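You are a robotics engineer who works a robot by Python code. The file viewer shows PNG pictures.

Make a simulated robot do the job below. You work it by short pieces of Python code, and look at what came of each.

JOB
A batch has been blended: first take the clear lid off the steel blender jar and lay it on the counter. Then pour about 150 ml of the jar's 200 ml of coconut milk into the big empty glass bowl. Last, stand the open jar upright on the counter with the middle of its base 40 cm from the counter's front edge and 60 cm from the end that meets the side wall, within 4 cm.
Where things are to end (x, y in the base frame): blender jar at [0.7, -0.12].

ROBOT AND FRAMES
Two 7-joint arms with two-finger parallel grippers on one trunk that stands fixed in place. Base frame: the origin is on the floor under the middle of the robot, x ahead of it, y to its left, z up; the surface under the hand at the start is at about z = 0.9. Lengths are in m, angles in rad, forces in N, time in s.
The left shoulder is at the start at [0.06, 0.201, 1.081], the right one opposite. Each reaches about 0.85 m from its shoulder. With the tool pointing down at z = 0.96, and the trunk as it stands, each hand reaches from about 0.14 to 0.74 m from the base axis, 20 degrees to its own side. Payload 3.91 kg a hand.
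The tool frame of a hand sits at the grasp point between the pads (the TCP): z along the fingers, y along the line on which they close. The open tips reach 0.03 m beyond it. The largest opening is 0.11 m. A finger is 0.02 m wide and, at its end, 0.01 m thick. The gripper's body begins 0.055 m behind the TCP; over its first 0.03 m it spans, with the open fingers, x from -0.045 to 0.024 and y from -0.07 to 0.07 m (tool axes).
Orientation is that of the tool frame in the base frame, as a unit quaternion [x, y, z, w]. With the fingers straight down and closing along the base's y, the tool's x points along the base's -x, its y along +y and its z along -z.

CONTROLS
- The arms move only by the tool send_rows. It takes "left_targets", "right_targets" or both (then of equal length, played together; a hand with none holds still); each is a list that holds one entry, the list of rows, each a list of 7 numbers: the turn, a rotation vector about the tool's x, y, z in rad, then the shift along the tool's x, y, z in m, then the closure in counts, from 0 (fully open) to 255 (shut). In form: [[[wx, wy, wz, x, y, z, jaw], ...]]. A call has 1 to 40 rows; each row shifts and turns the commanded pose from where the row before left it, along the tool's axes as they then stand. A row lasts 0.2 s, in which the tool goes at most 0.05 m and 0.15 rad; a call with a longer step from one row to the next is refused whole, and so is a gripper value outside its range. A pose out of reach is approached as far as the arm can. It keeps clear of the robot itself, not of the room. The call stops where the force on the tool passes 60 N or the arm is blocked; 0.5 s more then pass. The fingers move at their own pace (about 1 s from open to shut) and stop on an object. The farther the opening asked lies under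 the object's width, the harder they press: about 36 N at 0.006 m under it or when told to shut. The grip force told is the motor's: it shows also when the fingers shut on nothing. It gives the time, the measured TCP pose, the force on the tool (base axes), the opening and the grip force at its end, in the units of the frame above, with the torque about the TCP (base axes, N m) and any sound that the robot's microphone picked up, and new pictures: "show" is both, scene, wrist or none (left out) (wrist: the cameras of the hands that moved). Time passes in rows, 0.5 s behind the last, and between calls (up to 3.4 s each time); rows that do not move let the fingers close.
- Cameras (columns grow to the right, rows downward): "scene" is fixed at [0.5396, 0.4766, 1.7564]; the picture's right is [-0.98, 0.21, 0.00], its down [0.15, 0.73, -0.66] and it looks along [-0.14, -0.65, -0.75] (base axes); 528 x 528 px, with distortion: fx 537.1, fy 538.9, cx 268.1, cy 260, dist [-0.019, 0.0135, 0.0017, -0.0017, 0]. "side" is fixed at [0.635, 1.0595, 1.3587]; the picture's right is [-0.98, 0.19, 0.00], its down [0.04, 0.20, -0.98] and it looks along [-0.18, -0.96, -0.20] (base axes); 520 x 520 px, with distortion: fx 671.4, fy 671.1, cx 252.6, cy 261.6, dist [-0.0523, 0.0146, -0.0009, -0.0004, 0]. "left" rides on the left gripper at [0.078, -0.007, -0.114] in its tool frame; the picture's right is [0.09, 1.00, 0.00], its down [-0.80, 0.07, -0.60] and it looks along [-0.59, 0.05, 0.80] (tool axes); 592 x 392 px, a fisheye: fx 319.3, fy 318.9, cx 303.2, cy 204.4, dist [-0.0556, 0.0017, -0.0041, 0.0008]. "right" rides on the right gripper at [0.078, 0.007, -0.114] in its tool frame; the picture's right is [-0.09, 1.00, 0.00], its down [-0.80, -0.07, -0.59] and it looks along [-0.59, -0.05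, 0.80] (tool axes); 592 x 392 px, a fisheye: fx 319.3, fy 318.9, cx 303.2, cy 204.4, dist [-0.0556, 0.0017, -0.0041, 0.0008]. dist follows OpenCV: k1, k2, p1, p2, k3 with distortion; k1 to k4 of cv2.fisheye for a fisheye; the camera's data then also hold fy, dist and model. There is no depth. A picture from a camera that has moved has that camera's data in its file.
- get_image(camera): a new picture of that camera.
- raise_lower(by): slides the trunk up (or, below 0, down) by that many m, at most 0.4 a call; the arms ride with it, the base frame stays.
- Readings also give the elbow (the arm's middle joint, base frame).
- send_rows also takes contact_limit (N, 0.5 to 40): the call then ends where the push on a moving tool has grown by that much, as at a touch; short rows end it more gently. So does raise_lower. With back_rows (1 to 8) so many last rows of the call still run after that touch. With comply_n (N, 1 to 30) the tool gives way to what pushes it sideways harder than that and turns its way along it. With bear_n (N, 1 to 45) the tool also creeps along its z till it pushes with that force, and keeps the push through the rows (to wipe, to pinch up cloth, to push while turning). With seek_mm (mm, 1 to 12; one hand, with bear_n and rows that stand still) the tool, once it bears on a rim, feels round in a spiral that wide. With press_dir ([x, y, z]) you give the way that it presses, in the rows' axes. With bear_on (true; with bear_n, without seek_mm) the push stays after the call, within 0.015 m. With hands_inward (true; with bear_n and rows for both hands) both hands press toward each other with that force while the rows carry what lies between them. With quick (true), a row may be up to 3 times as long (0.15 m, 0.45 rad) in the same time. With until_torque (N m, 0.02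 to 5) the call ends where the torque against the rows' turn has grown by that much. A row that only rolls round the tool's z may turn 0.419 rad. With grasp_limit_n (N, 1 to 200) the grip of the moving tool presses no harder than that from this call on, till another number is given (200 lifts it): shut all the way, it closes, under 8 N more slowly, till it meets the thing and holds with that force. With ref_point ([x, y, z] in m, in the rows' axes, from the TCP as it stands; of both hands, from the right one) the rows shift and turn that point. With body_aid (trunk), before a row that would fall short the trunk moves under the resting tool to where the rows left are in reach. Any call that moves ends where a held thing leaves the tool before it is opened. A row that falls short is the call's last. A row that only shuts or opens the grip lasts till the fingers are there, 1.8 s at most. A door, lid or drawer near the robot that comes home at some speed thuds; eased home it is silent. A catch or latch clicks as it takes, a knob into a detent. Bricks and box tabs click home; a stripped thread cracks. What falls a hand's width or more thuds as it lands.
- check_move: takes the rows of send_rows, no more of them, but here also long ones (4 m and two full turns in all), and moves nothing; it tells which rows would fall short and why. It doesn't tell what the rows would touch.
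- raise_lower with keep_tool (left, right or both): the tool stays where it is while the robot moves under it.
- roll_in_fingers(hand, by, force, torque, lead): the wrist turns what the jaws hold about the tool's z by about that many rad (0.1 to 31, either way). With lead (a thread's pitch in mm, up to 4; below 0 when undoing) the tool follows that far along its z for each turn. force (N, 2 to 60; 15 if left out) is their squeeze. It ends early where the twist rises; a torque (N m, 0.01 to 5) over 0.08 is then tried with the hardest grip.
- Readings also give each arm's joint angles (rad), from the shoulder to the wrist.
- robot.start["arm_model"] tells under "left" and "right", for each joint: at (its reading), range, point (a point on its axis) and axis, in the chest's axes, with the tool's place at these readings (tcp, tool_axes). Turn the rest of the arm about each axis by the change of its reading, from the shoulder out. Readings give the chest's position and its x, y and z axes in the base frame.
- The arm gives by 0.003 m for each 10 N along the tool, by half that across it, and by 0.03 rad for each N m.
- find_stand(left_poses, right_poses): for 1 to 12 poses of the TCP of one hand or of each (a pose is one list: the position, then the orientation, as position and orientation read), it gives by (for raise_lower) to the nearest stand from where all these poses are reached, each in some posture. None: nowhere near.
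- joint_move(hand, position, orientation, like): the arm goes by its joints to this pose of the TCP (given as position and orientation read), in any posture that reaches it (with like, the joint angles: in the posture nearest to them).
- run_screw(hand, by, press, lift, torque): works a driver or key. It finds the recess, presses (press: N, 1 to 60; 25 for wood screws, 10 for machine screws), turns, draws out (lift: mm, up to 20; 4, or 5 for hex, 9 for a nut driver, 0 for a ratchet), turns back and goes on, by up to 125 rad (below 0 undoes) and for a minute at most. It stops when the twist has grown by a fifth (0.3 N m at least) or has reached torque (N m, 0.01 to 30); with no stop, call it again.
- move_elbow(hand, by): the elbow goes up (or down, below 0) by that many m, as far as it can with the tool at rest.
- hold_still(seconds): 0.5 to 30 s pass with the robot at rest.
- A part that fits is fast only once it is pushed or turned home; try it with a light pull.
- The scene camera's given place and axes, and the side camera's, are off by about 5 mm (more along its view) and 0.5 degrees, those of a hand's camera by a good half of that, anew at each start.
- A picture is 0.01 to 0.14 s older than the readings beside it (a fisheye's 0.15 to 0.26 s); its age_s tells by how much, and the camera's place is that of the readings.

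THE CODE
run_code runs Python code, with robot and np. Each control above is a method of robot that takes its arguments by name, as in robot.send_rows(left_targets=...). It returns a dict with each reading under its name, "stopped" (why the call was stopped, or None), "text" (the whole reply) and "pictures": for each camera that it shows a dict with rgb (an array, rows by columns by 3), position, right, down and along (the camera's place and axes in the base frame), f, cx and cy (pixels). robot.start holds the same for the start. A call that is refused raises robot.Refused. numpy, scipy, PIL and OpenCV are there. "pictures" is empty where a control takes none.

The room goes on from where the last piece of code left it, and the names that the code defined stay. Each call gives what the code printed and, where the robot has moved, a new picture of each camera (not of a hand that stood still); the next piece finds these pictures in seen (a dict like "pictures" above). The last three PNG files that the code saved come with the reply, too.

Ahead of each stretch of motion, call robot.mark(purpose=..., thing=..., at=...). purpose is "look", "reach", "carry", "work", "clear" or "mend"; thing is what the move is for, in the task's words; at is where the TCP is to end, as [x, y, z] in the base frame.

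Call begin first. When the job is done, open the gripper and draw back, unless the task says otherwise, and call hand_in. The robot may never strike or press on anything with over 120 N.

Request:
begin()

```text
The code runs in /workdir/runs/start0.
time: 0.0
left_position: [0.3292, 0.184, 1.3092]
left_orientation: [0.0, 1.0, 0.0, -0.001]
left_force: [-0.4, 0.0, -0.3]
left_ft_torque: [-0.01, 0.0, -0.02]
left_finger_gap: 0.1102
left_finger_force: 0.0
left_joint angles: [-0.475, 0.026, 0.079, 1.34, -0.321, 1.946, 0.461]
left_elbow: [0.0681, 0.3151, 1.3987]
right_position: [0.3417, -0.1578, 1.3165]
right_orientation: [0.0, 1.0, 0.0, 0.001]
right_force: [-0.9, 0.7, -0.2]
right_ft_torque: [0.02, 0.01, -0.03]
right_finger_gap: 0.1102
right_finger_force: 0.1
right_joint angles: [-1.11, 0.119, -0.592, 1.265, -0.255, 1.941, 0.442]
right_elbow: [0.0801, -0.2829, 1.4092]
trunk travel left (down, up): [-0.525, 0.065]
chest position: [0.0017, 0.0002, 1.0808]
chest axes: [[1.0, -0.0002, -0.001], [0.0002, 1.0, -0.0001], [0.001, 0.0001, 1.0]]
at 0 s; pictures: scene, right, left, side
```

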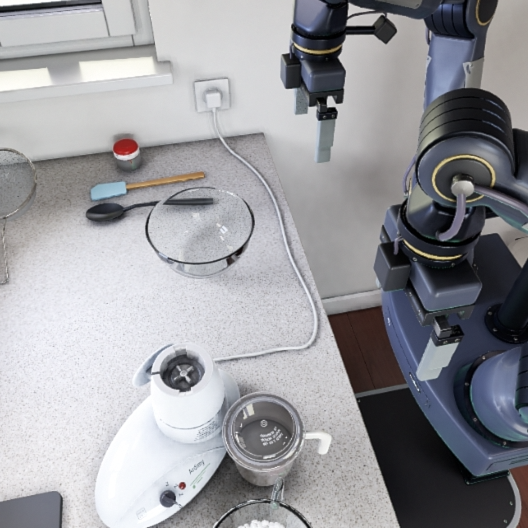

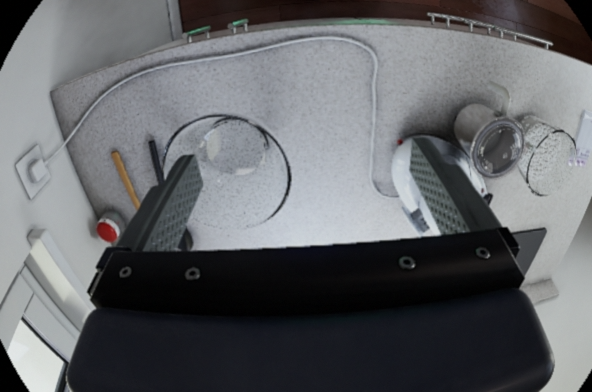

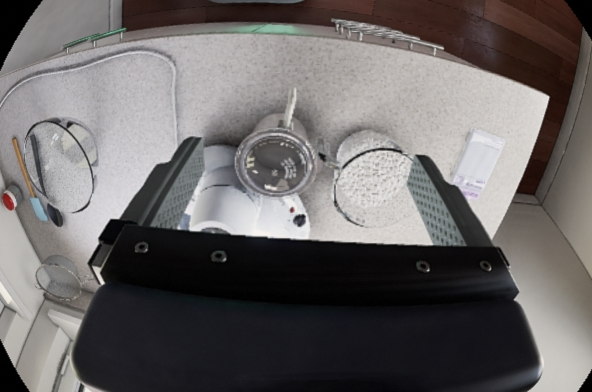

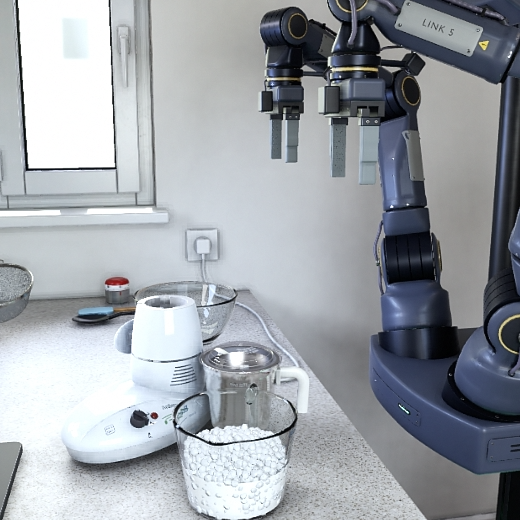

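```python
import cv2, numpy as np
from PIL import Image
print(robot.start.keys())
P0 = robot.start['pictures']
for k,v in P0.items():
    print(k, {a:(b if a!='rgb' else b.shape) for a,b in v.items()})
print(robot.start['arm_model'])
def crop(pic, box, s, name):
    im = Image.fromarray(pic['rgb']).crop(box)
    im = im.resize((im.width*s, im.height*s), Image.LANCZOS)
    im.save(name)
crop(P0['scene'], (190,360,350,528), 6, 'a.png')
crop(P0['side'], (150,300,330,520), 5, 'b.png')
crop(P0['left'], (210,70,430,240), 5, 'c.png')
```

```text
dict_keys(['stopped', 'text', 'time', 'left_position', 'left_orientation', 'left_force', 'left_ft_torque', 'left_finger_gap', 'left_finger_force', 'left_joint angles', 'left_elbow', 'right_position', 'right_orientation', 'right_force', 'right_ft_torque', 'right_finger_gap', 'right_finger_force', 'right_joint angles', 'right_elbow', 'trunk travel left (down, up)', 'chest position', 'chest axes', 'pictures', 'arm_model'])
scene {'position': array([0.5396, 0.4766, 1.7564]), 'right': array([-0.9783,  0.2072,  0.    ]), 'down': array([ 0.155 ,  0.7317, -0.6638]), 'along': array([-0.1376, -0.6494, -0.7479]), 'f': 537.1, 'cx': 268.1, 'cy': 260.0, 'fy': 538.9, 'dist': array([-0.019 ,  0.0135,  0.0017, -0.0017,  0.    ]), 'model': 'radial', 'age_s': 0.024, 'rgb': (528, 528, 3)}
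right {'position': array([ 0.2632, -0.1513,  1.4305]), 'right': array([ 8.890e-02,  9.961e-01, -7.000e-04]), 'down': array([ 0.8008, -0.071 ,  0.5947]), 'along': array([ 0.5923, -0.0534, -0.8039]), 'f': 319.3, 'cx': 303.2, 'cy': 204.4, 'fy': 318.9, 'dist': array([-0.0556,  0.0017, -0.0041,  0.0008]), 'model': 'fisheye', 'age_s': 0.209, 'rgb': (392, 592, 3)}
left {'position': array([0.2521, 0.177 , 1.4235]), 'right': array([-8.790e-02,  9.962e-01, -4.000e-04]), 'down': array([0.8023, 0.0711, 0.5927]), 'along': array([ 0.5904,  0.0518, -0.8054]), 'f': 319.3, 'cx': 303.2, 'cy': 204.4, 'fy': 318.9, 'dist': array([-0.0556,  0.0017, -0.0041,  0.0008]), 'model': 'fisheye', 'age_s': 0.222, 'rgb': (392, 592, 3)}
side {'position': array([0.635 , 1.0595, 1.3587]), 'right': array([-0.9822,  0.1877,  0.    ]), 'down': array([ 0.0378,  0.1981, -0.9795]), 'along': array([-0.1838, -0.9621, -0.2016]), 'f': 671.4, 'cx': 252.6, 'cy': 261.6, 'fy': 671.1, 'dist': array([-0.0523,  0.0146, -0.0009, -0.0004,  0.    ]), 'model': 'radial', 'age_s': 0.029, 'rgb': (520, 520, 3)}
{'left': {'at': [-0.47543, 0.02601, 0.07784, 1.34041, -0.32114, 1.94639, 0.46024], 'range': [[-2.25147, 2.25147], [-1.46608, 2.05949], [-2.56563, 2.56563], [0.03491, 2.6529], [-2.86234, 2.86234], [-2.00713, 2.00713], [-3.00197, 3.00197]], 'point': [[0.0591, 0.1461, -0.1509], [0.0589, 0.2013, 0.0003], [0.0612, 0.2349, 0.0959], [0.0664, 0.3133, 0.3191], [0.1496, 0.2721, 0.3558], [0.3263, 0.1844, 0.4338], [0.3264, 0.1844, 0.3638]], 'axis': [[-0.001, 0.3428, 0.9394], [0.458, 0.8352, -0.3043], [-0.0222, -0.3315, -0.9432], [0.5257, 0.7986, -0.2931], [-0.833, 0.4134, -0.3677], [0.4443, 0.8959, 0.0005], [-0.001, 0.0, 1.0]], 'slides': [False, False, False, False, False, False, False], 'tcp': [0.3265, 0.1844, 0.2288], 'tool_axes': [[-1.0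, 0.0002, -0.001], [0.0002, 1.0, 0.0], [0.001, 0.0, -1.0]]}, 'right': {'at': [-1.10968, 0.11833, -0.59202, 1.26606, -0.25552, 1.9415, 0.44192], 'range': [[-2.25147, 2.25147], [-1.46608, 2.05949], [-2.56563, 2.56563], [0.03491, 2.6529], [-2.86234, 2.86234], [-2.00713, 2.00713], [-3.00197, 3.00197]], 'point': [[0.0591, -0.1463, -0.1509], [0.0589, -0.2015, 0.0003], [0.0641, -0.226, 0.0985], [0.0763, -0.2831, 0.3278], [0.1604, -0.2433, 0.3642], [0.339, -0.1588, 0.4414], [0.3391, -0.1588, 0.3714]], 'axis': [[0.001, 0.343, -0.9394], [-0.8957, 0.4179, 0.1517], [0.0515, -0.2413, 0.9691], [-0.4969, 0.8355, 0.2345], [0.8418, 0.3985, 0.3642], [-0.4275, 0.904, -0.001], [0.0023, 0.0, -1.0]], 'slides': [False, False, False, False, False, False, False], 'tcp': [0.3394, -0.1588, 0.2364], 'tool_axes': [[-1.0, 0.0002, -0.0023], [0.0002, 1.0, 0.0], [0.0023, 0.0, -1.0]]}}
at 0 s; pictures: a.png, b.png, c.png
```

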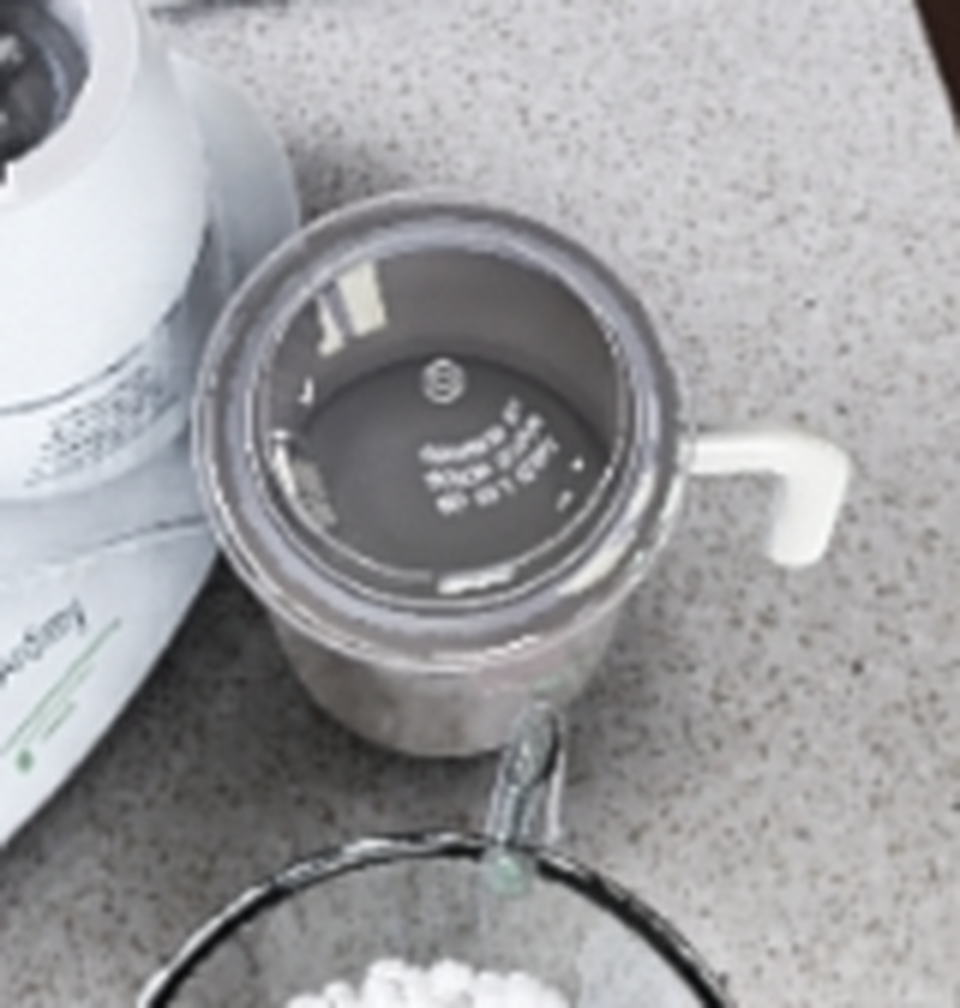

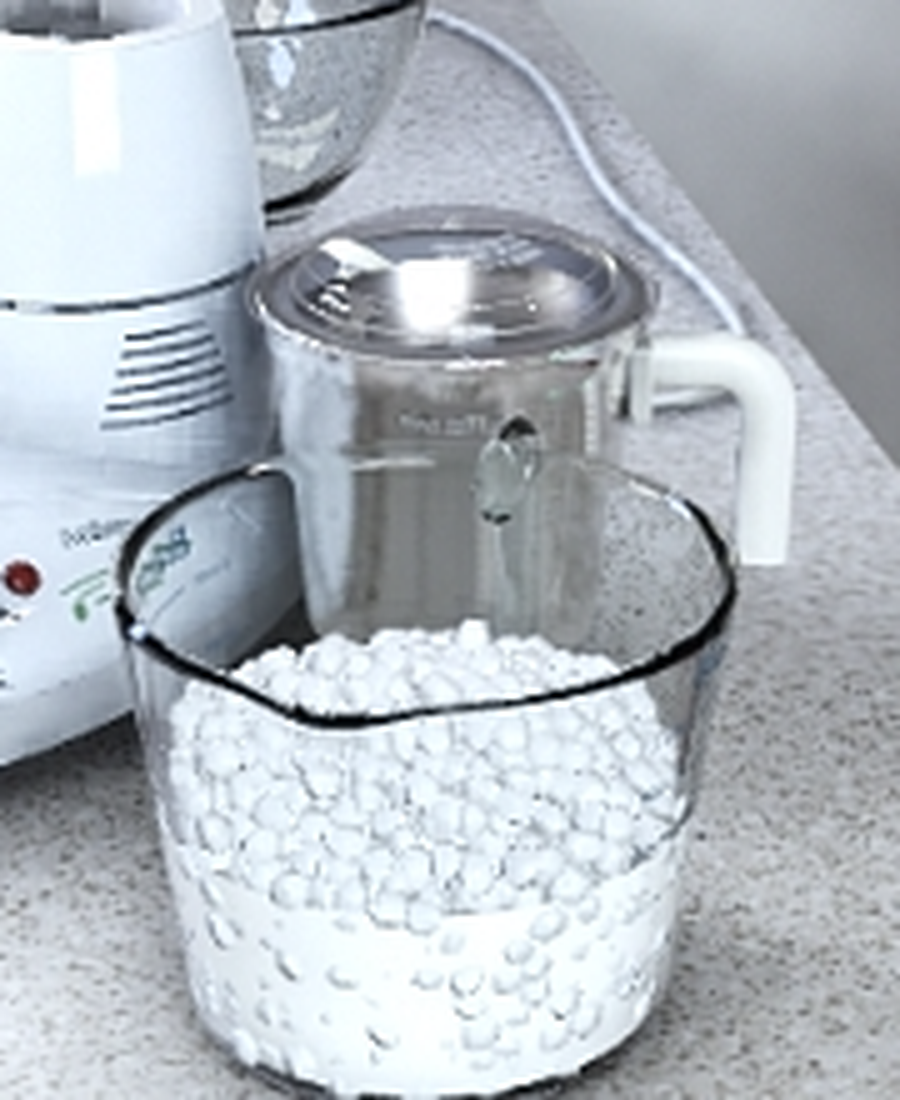

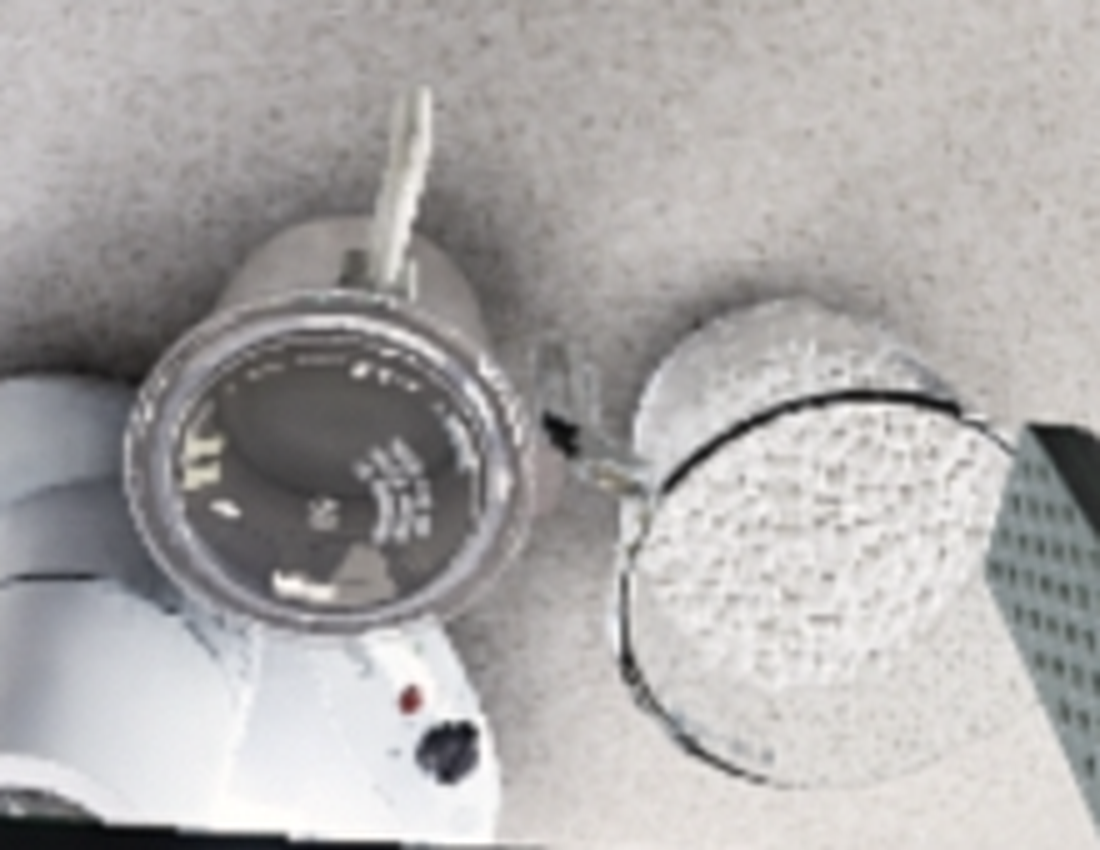

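```python
from scipy.spatial.transform import Rotation as Rot
from scipy.optimize import least_squares
def Kof(c): return np.array([[c['f'],0,c['cx']],[0,c['fy'],c['cy']],[0,0,1.]])
def Rof(c):
    R=np.array([c['right'],c['down'],c['along']]); u,s,vt=np.linalg.svd(R); return u@vt
def proj(c,X):
    X=np.atleast_2d(np.array(X,float)); Xc=(X-c['position'])@Rof(c).T
    if c['model']=='fisheye':
        r=np.hypot(Xc[:,0],Xc[:,1]); th=np.arctan2(r,Xc[:,2]); k=c['dist']
        td=th*(1+k[0]*th**2+k[1]*th**4+k[2]*th**6+k[3]*th**8)
        s=td/np.maximum(r,1e-12)
        return np.c_[c['f']*Xc[:,0]*s+c['cx'], c['fy']*Xc[:,1]*s+c['cy']]
    p,_=cv2.projectPoints(Xc.reshape(-1,1,3),np.zeros(3),np.zeros(3),Kof(c),np.array(c['dist']))
    return p.reshape(-1,2)
def ray(c,uv):
    uv=np.array(uv,float).reshape(-1,1,2)
    if c['model']=='fisheye': n=cv2.fisheye.undistortPoints(uv,Kof(c),np.array(c['dist']))
    else: n=cv2.undistortPoints(uv,Kof(c),np.array(c['dist']))
    n=n.reshape(-1,2); d=np.c_[n,np.ones(len(n))]@Rof(c); return d/np.linalg.norm(d,axis=1,keepdims=True)
def onz(c,uv,z):
    d=ray(c,uv); t=(z-c['position'][2])/d[:,2]; return c['position']+d*t[:,None]
def tri(obs):
    A=np.zeros((3,3)); b=np.zeros(3)
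    for c,uv in obs:
        d=ray(c,uv)[0]; M=np.eye(3)-np.outer(d,d); A+=M; b+=M@c['position']
    X=np.linalg.solve(A,b)
    return X,[np.round(proj(c,X)[0]-uv,1) for c,uv in obs]
def avg(cam,n=8):
    ims=[]
    for i in range(n):
        r=robot.get_image(camera=cam); p=r['pictures'][cam]; ims.append(p['rgb'].astype(float))
    p=dict(p); p['rgb']=np.clip(np.mean(ims,0),0,255).astype(np.uint8); return p
A0={k:avg(k,6) for k in ['scene','side','left','right']}
for k in A0: print(k, A0[k]['position'], np.abs(A0[k]['rgb'].astype(float)-P0[k]['rgb']).mean())
def view(pic,box,s,name,curves=(),pts=(),grid=10):
    x0,y0,x1,y1=box
    im=np.array(Image.fromarray(pic['rgb']).crop(box).resize(((x1-x0)*s,(y1-y0)*s),Image.BICUBIC)).copy()
    f=lambda uv:(np.array(uv)+0.5-[x0,y0])*s-0.5
    if grid:
        for x in range((x0//grid+1)*grid,x1,grid):
            u=int(f([x,0])[0]); cv2.line(im,(u,0),(u,8),(255,0,0),1); cv2.putText(im,str(x),(u-12,20),0,0.4,(255,0,0),1)
        for y in range((y0//grid+1)*grid,y1,grid):
            v=int(f([0,y])[1]); cv2.line(im,(0,v),(8,v),(255,0,0),1); cv2.putText(im,str(y),(10,v+4),0,0.4,(255,0,0),1)
    cols=[(255,0,0),(0,200,0),(0,0,255),(255,0,255),(255,160,0),(0,200,200)]
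    for i,C in enumerate(curves):
        q=f(proj(pic,C))
        cv2.polylines(im,[np.round(q*16).astype(np.int32)],False,cols[i%6],1,cv2.LINE_AA,4)
    for i,X in enumerate(pts):
        q=f(proj(pic,X)[0]); cv2.drawMarker(im,tuple(int(a) for a in q),cols[i%6],cv2.MARKER_CROSS,14,1)
    Image.fromarray(im).save(name)
view(A0['scene'],(210,380,340,510),8,'a.png')
view(A0['side'],(190,325,320,455),8,'b.png')
view(A0['left'],(225,80,345,210),8,'c.png')
```

```text
scene [0.5396 0.4766 1.7564] 0.7050440484389348
side [0.635  1.0595 1.3587] 0.7338856015779093
left [0.2521 0.177  1.4235] 4.492098444107373
right [ 0.2632 -0.1513  1.4305] 1.03922768431697
at 0 s; pictures: a.png, b.png, c.png
```

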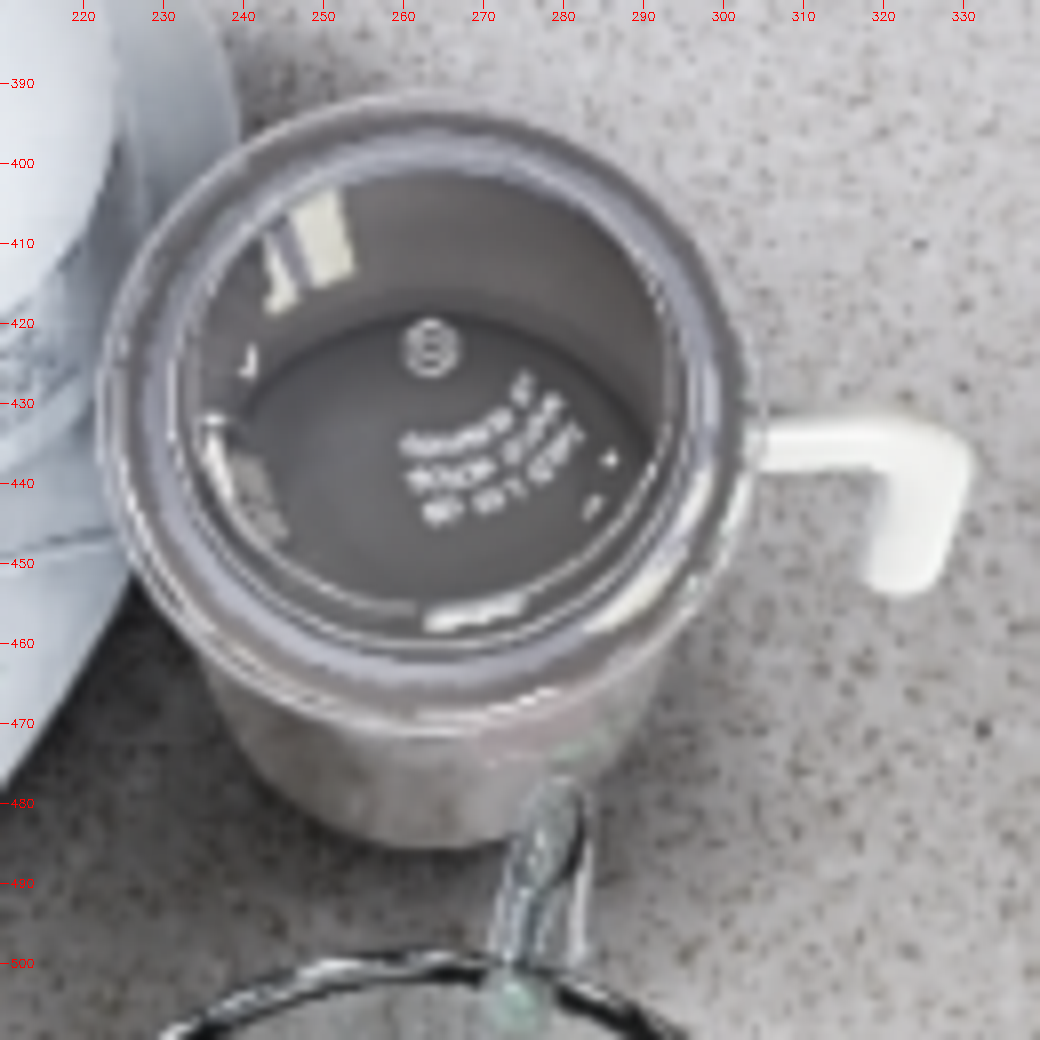

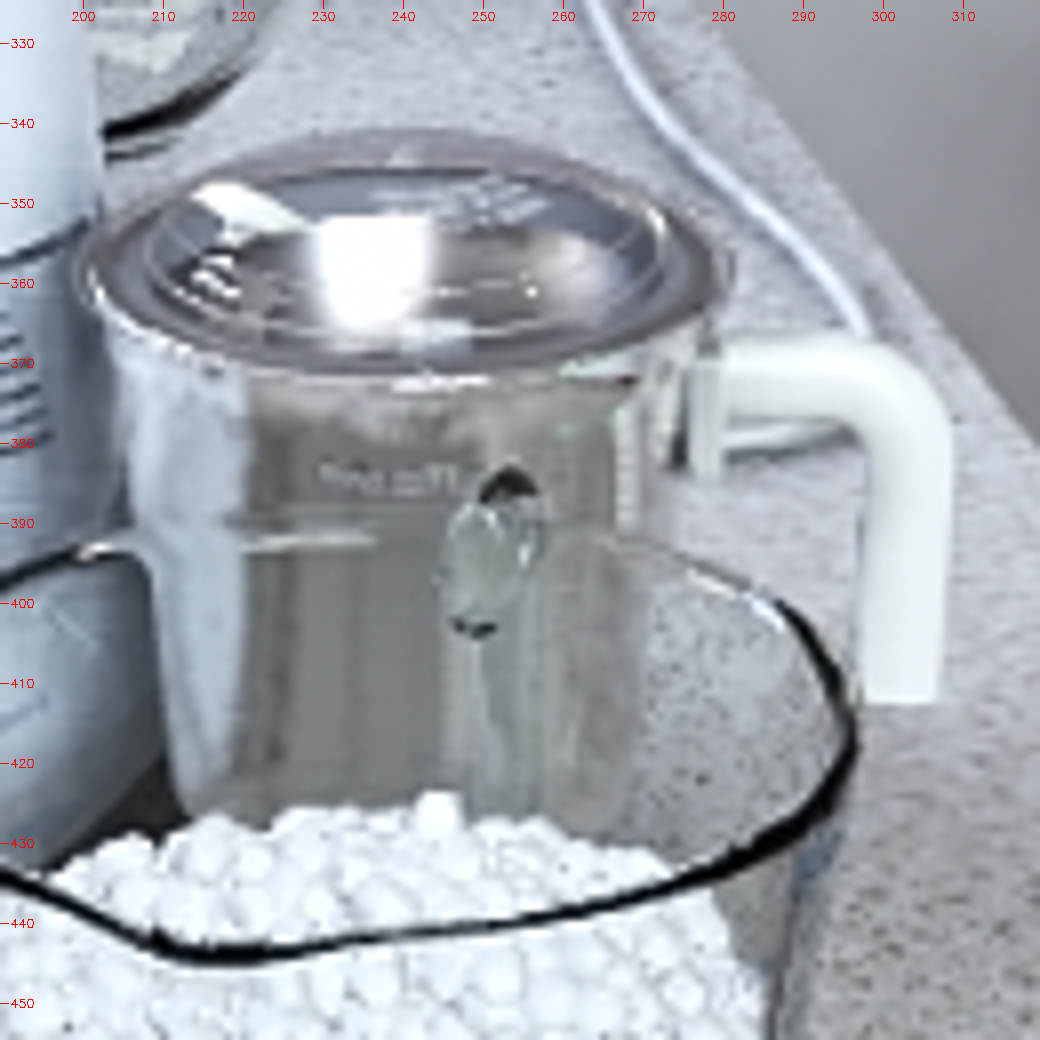

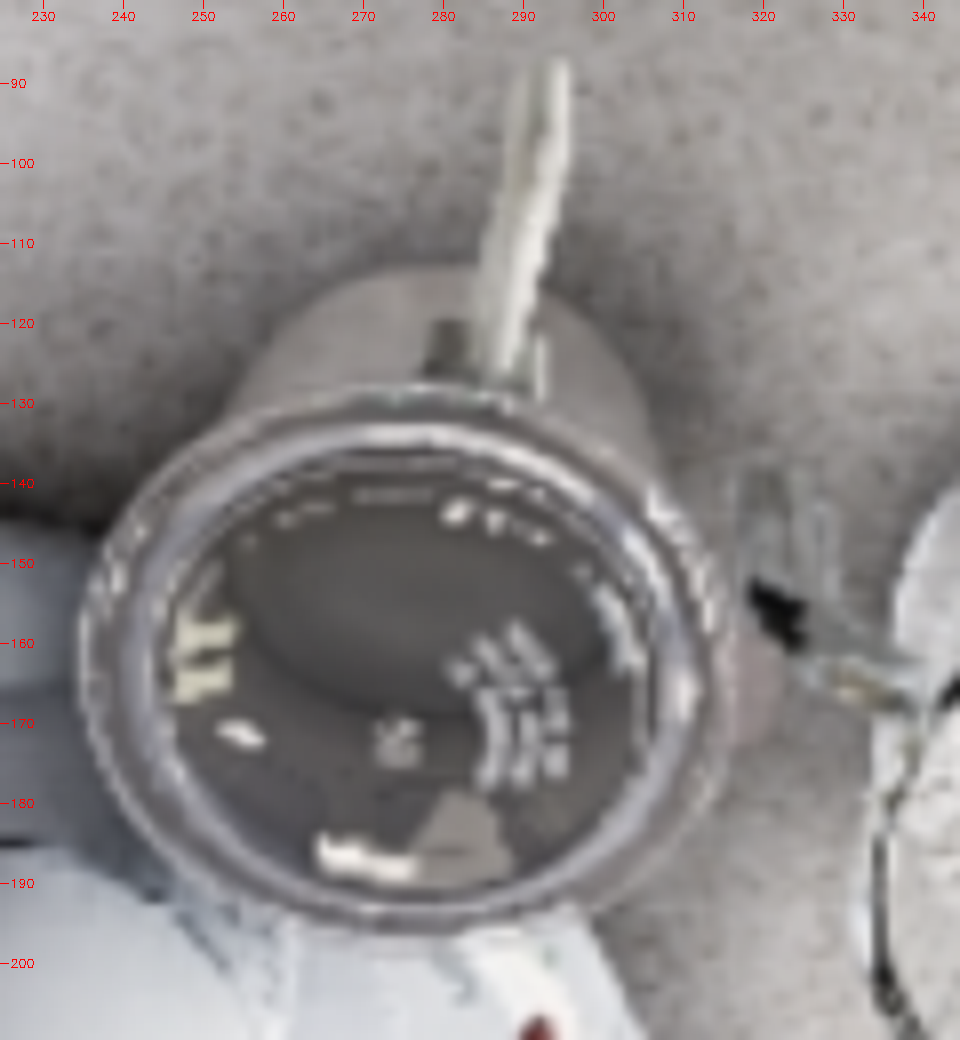

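```python
view(A0['right'],(435,70,565,200),8,'a.png')
X,e=tri([(A0['scene'],(263.3,423)),(A0['left'],(274.4,172.3))]); print('logo',X,e)
def circ(c,r,n=100):
    a=np.linspace(0,2*np.pi,n); return np.c_[c[0]+r*np.cos(a),c[1]+r*np.sin(a),np.full(n,c[2])]
def fitcirc(obs,x0):
    def res(p):
        out=[]
        for c,uvs in obs:
            q=proj(c,circ(p[:3],p[3],2000))
            for uv in uvs:
                out.append(np.min(np.linalg.norm(q-uv,axis=1)))
        return np.array(out)
    s=least_squares(res,x0,diff_step=1e-3,x_scale=0.01)
    return s.x,np.round(s.fun,1)
f8=lambda pts,x0,y0:[((u+.5)/8-.5+x0,(v+.5)/8-.5+y0) for u,v in pts]
lid_scene=f8([(96,400),(430,88),(765,400),(430,740),(190,180),(670,180),(190,640),(690,610)],210,380)
lid_side=f8([(72,275),(735,270),(400,385),(200,360),(600,360)],190,325)
lid_left=f8([(76,645),(390,382),(400,938),(180,470),(640,470),(170,845),(650,855)],225,80)
p,r=fitcirc([(A0['scene'],lid_scene),(A0['side'],lid_side),(A0['left'],lid_left)],[0.48,0.17,1.0,0.055]); print(p,r)
view(A0['side'],(190,325,320,455),8,'b.png',[circ(p[:3],p[3])],[X])
view(A0['scene'],(0,0,528,528),2,'c.png',[circ(p[:3],p[3])],[X],grid=50)
```

```text
logo [0.47774348 0.15615546 1.04699889] [array([0.5, 0.6]), array([-0.7,  0.4])]
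[0.47805567 0.15533884 1.02719224 0.05898087] [0.4 0.8 0.1 0.9 1.4 0.8 0.5 0.2 2.2 1.3 0.8 0.5 1.4 0.2 0.6 2.6 1.5 1.3
 2.1 1. ]
at 0 s; pictures: a.png, b.png, c.png
```

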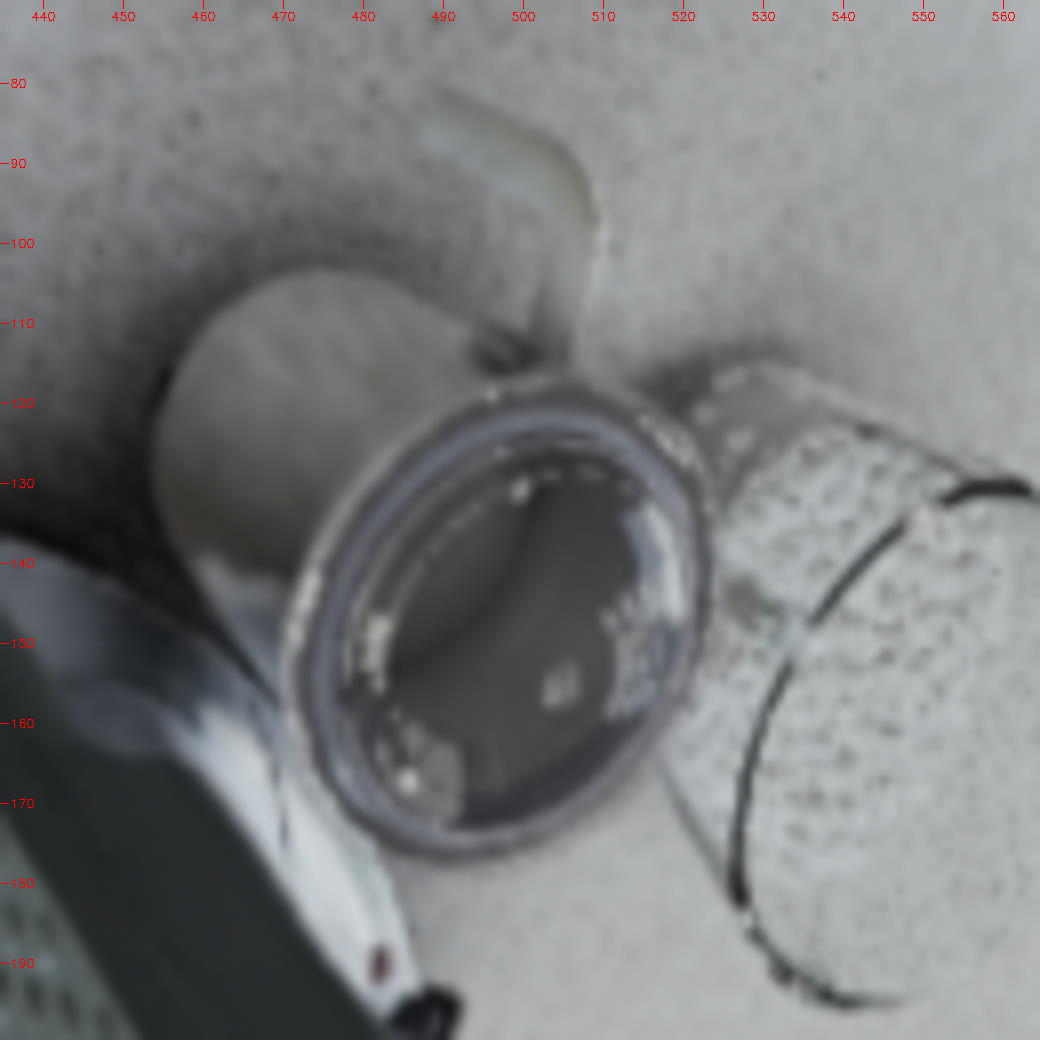

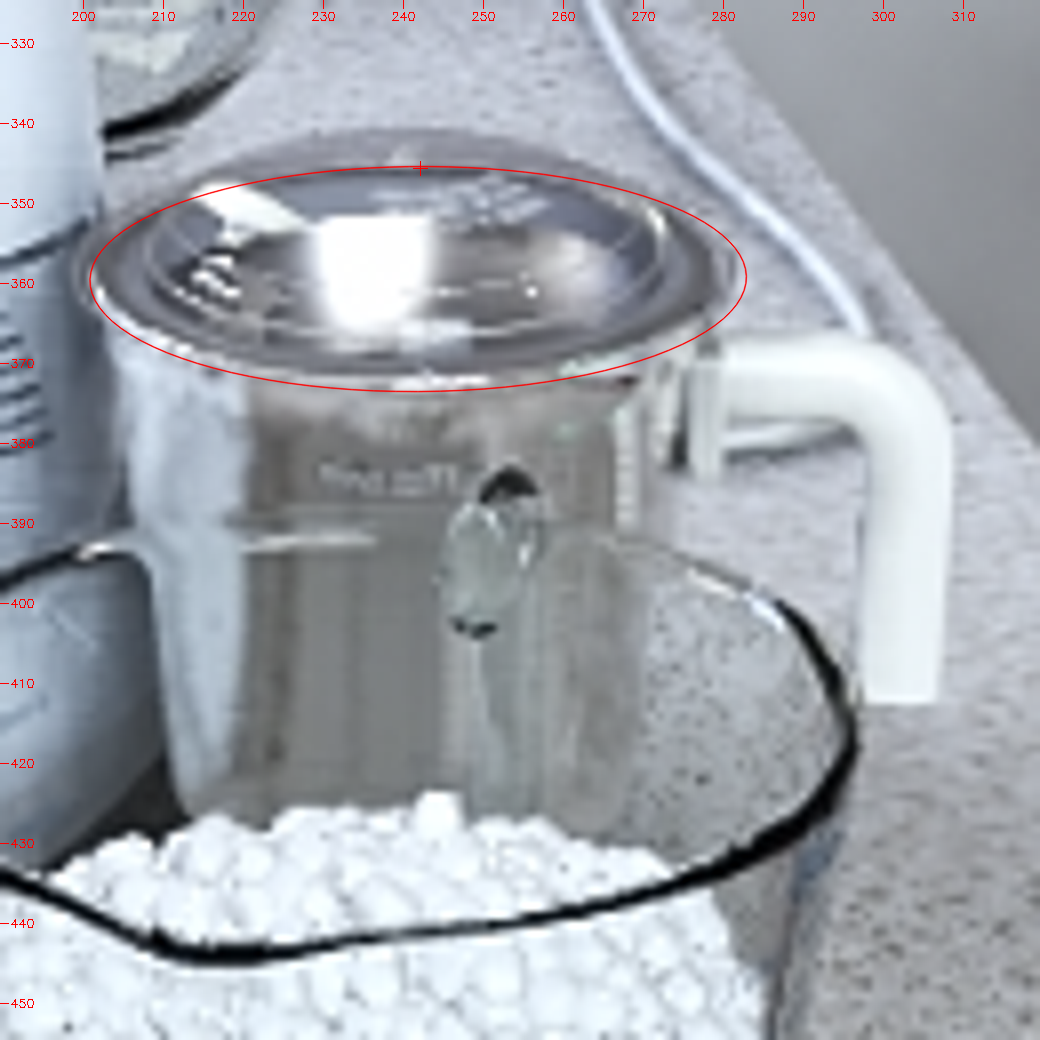

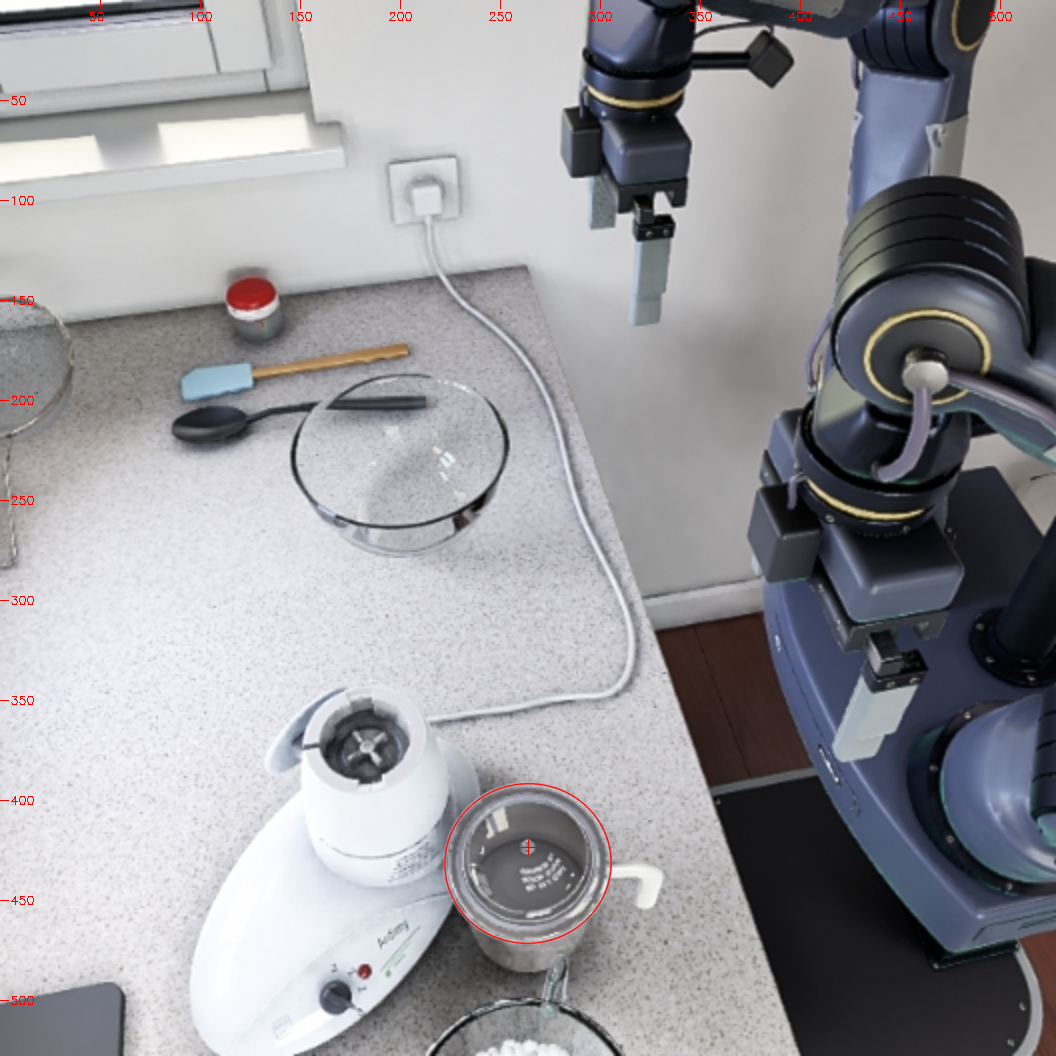

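```python
view(A0['scene'],(135,175,265,290),8,'a.png')
view(A0['side'],(110,265,260,355),7,'b.png')
view(A0['right'],(150,100,300,240),7,'c.png')
```

```text
at 0 s; pictures: a.png, b.png, c.png
```

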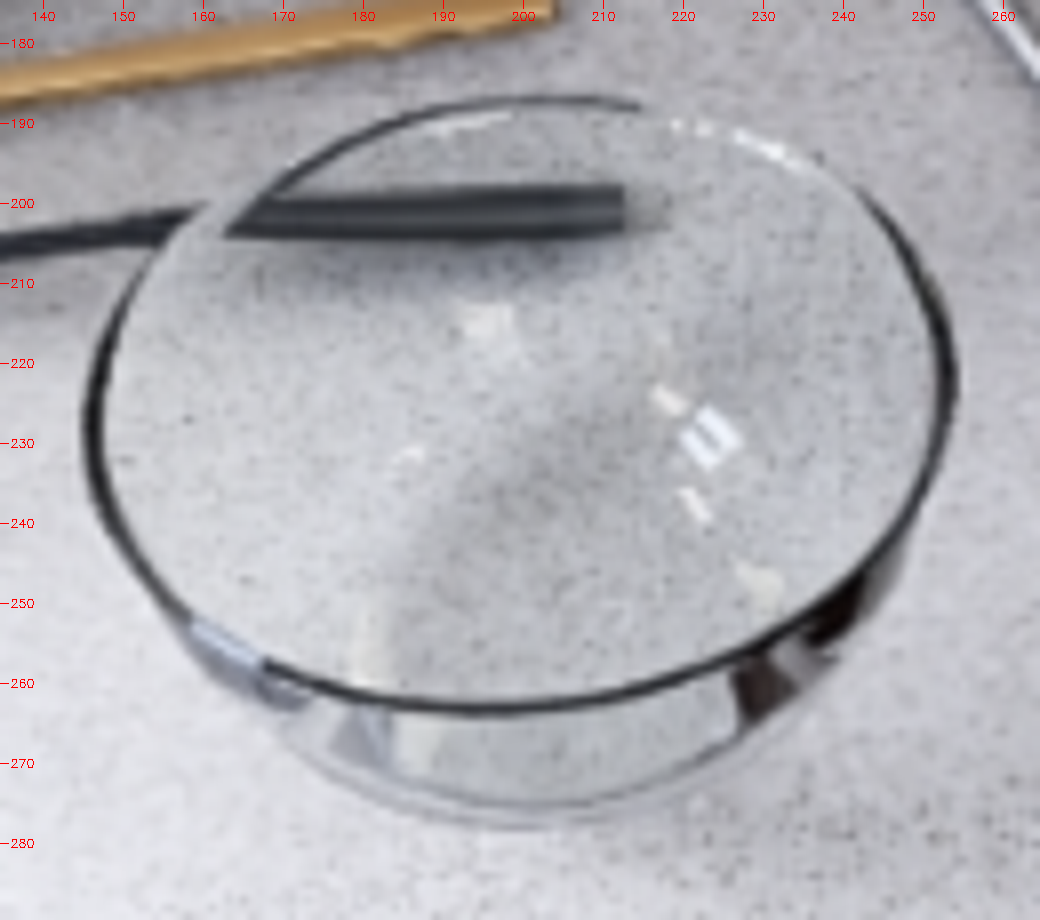

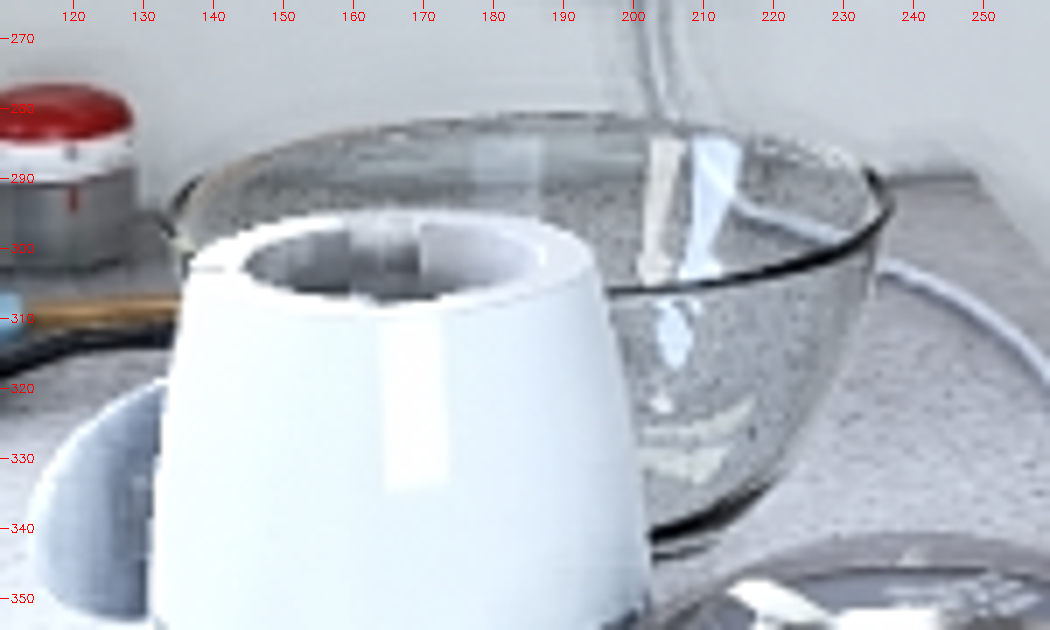

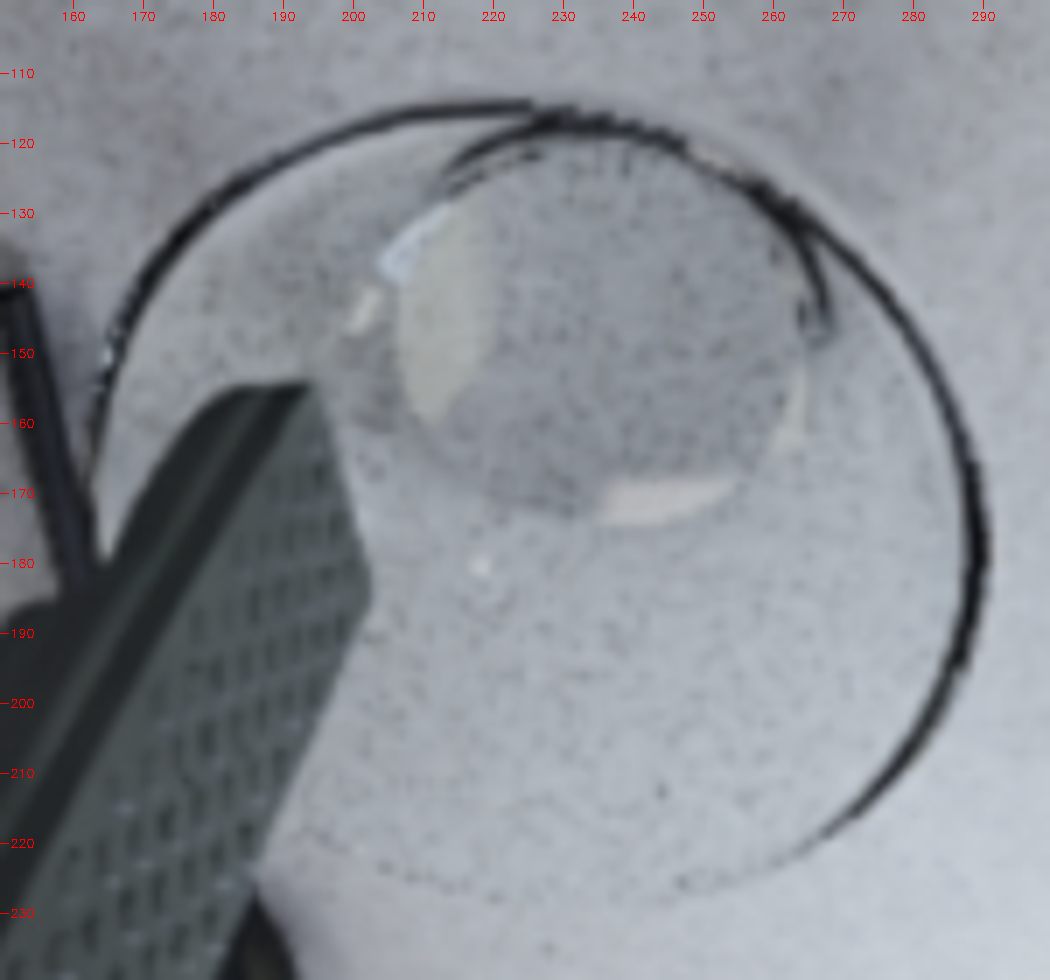

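```python
view(A0['left'],(0,0,592,330),3,'a.png',grid=50)
view(A0['right'],(0,0,592,330),3,'b.png',grid=50)
view(A0['side'],(0,200,520,520),3,'c.png',grid=50)
```

```text
at 0 s; pictures: a.png, b.png, c.png
```

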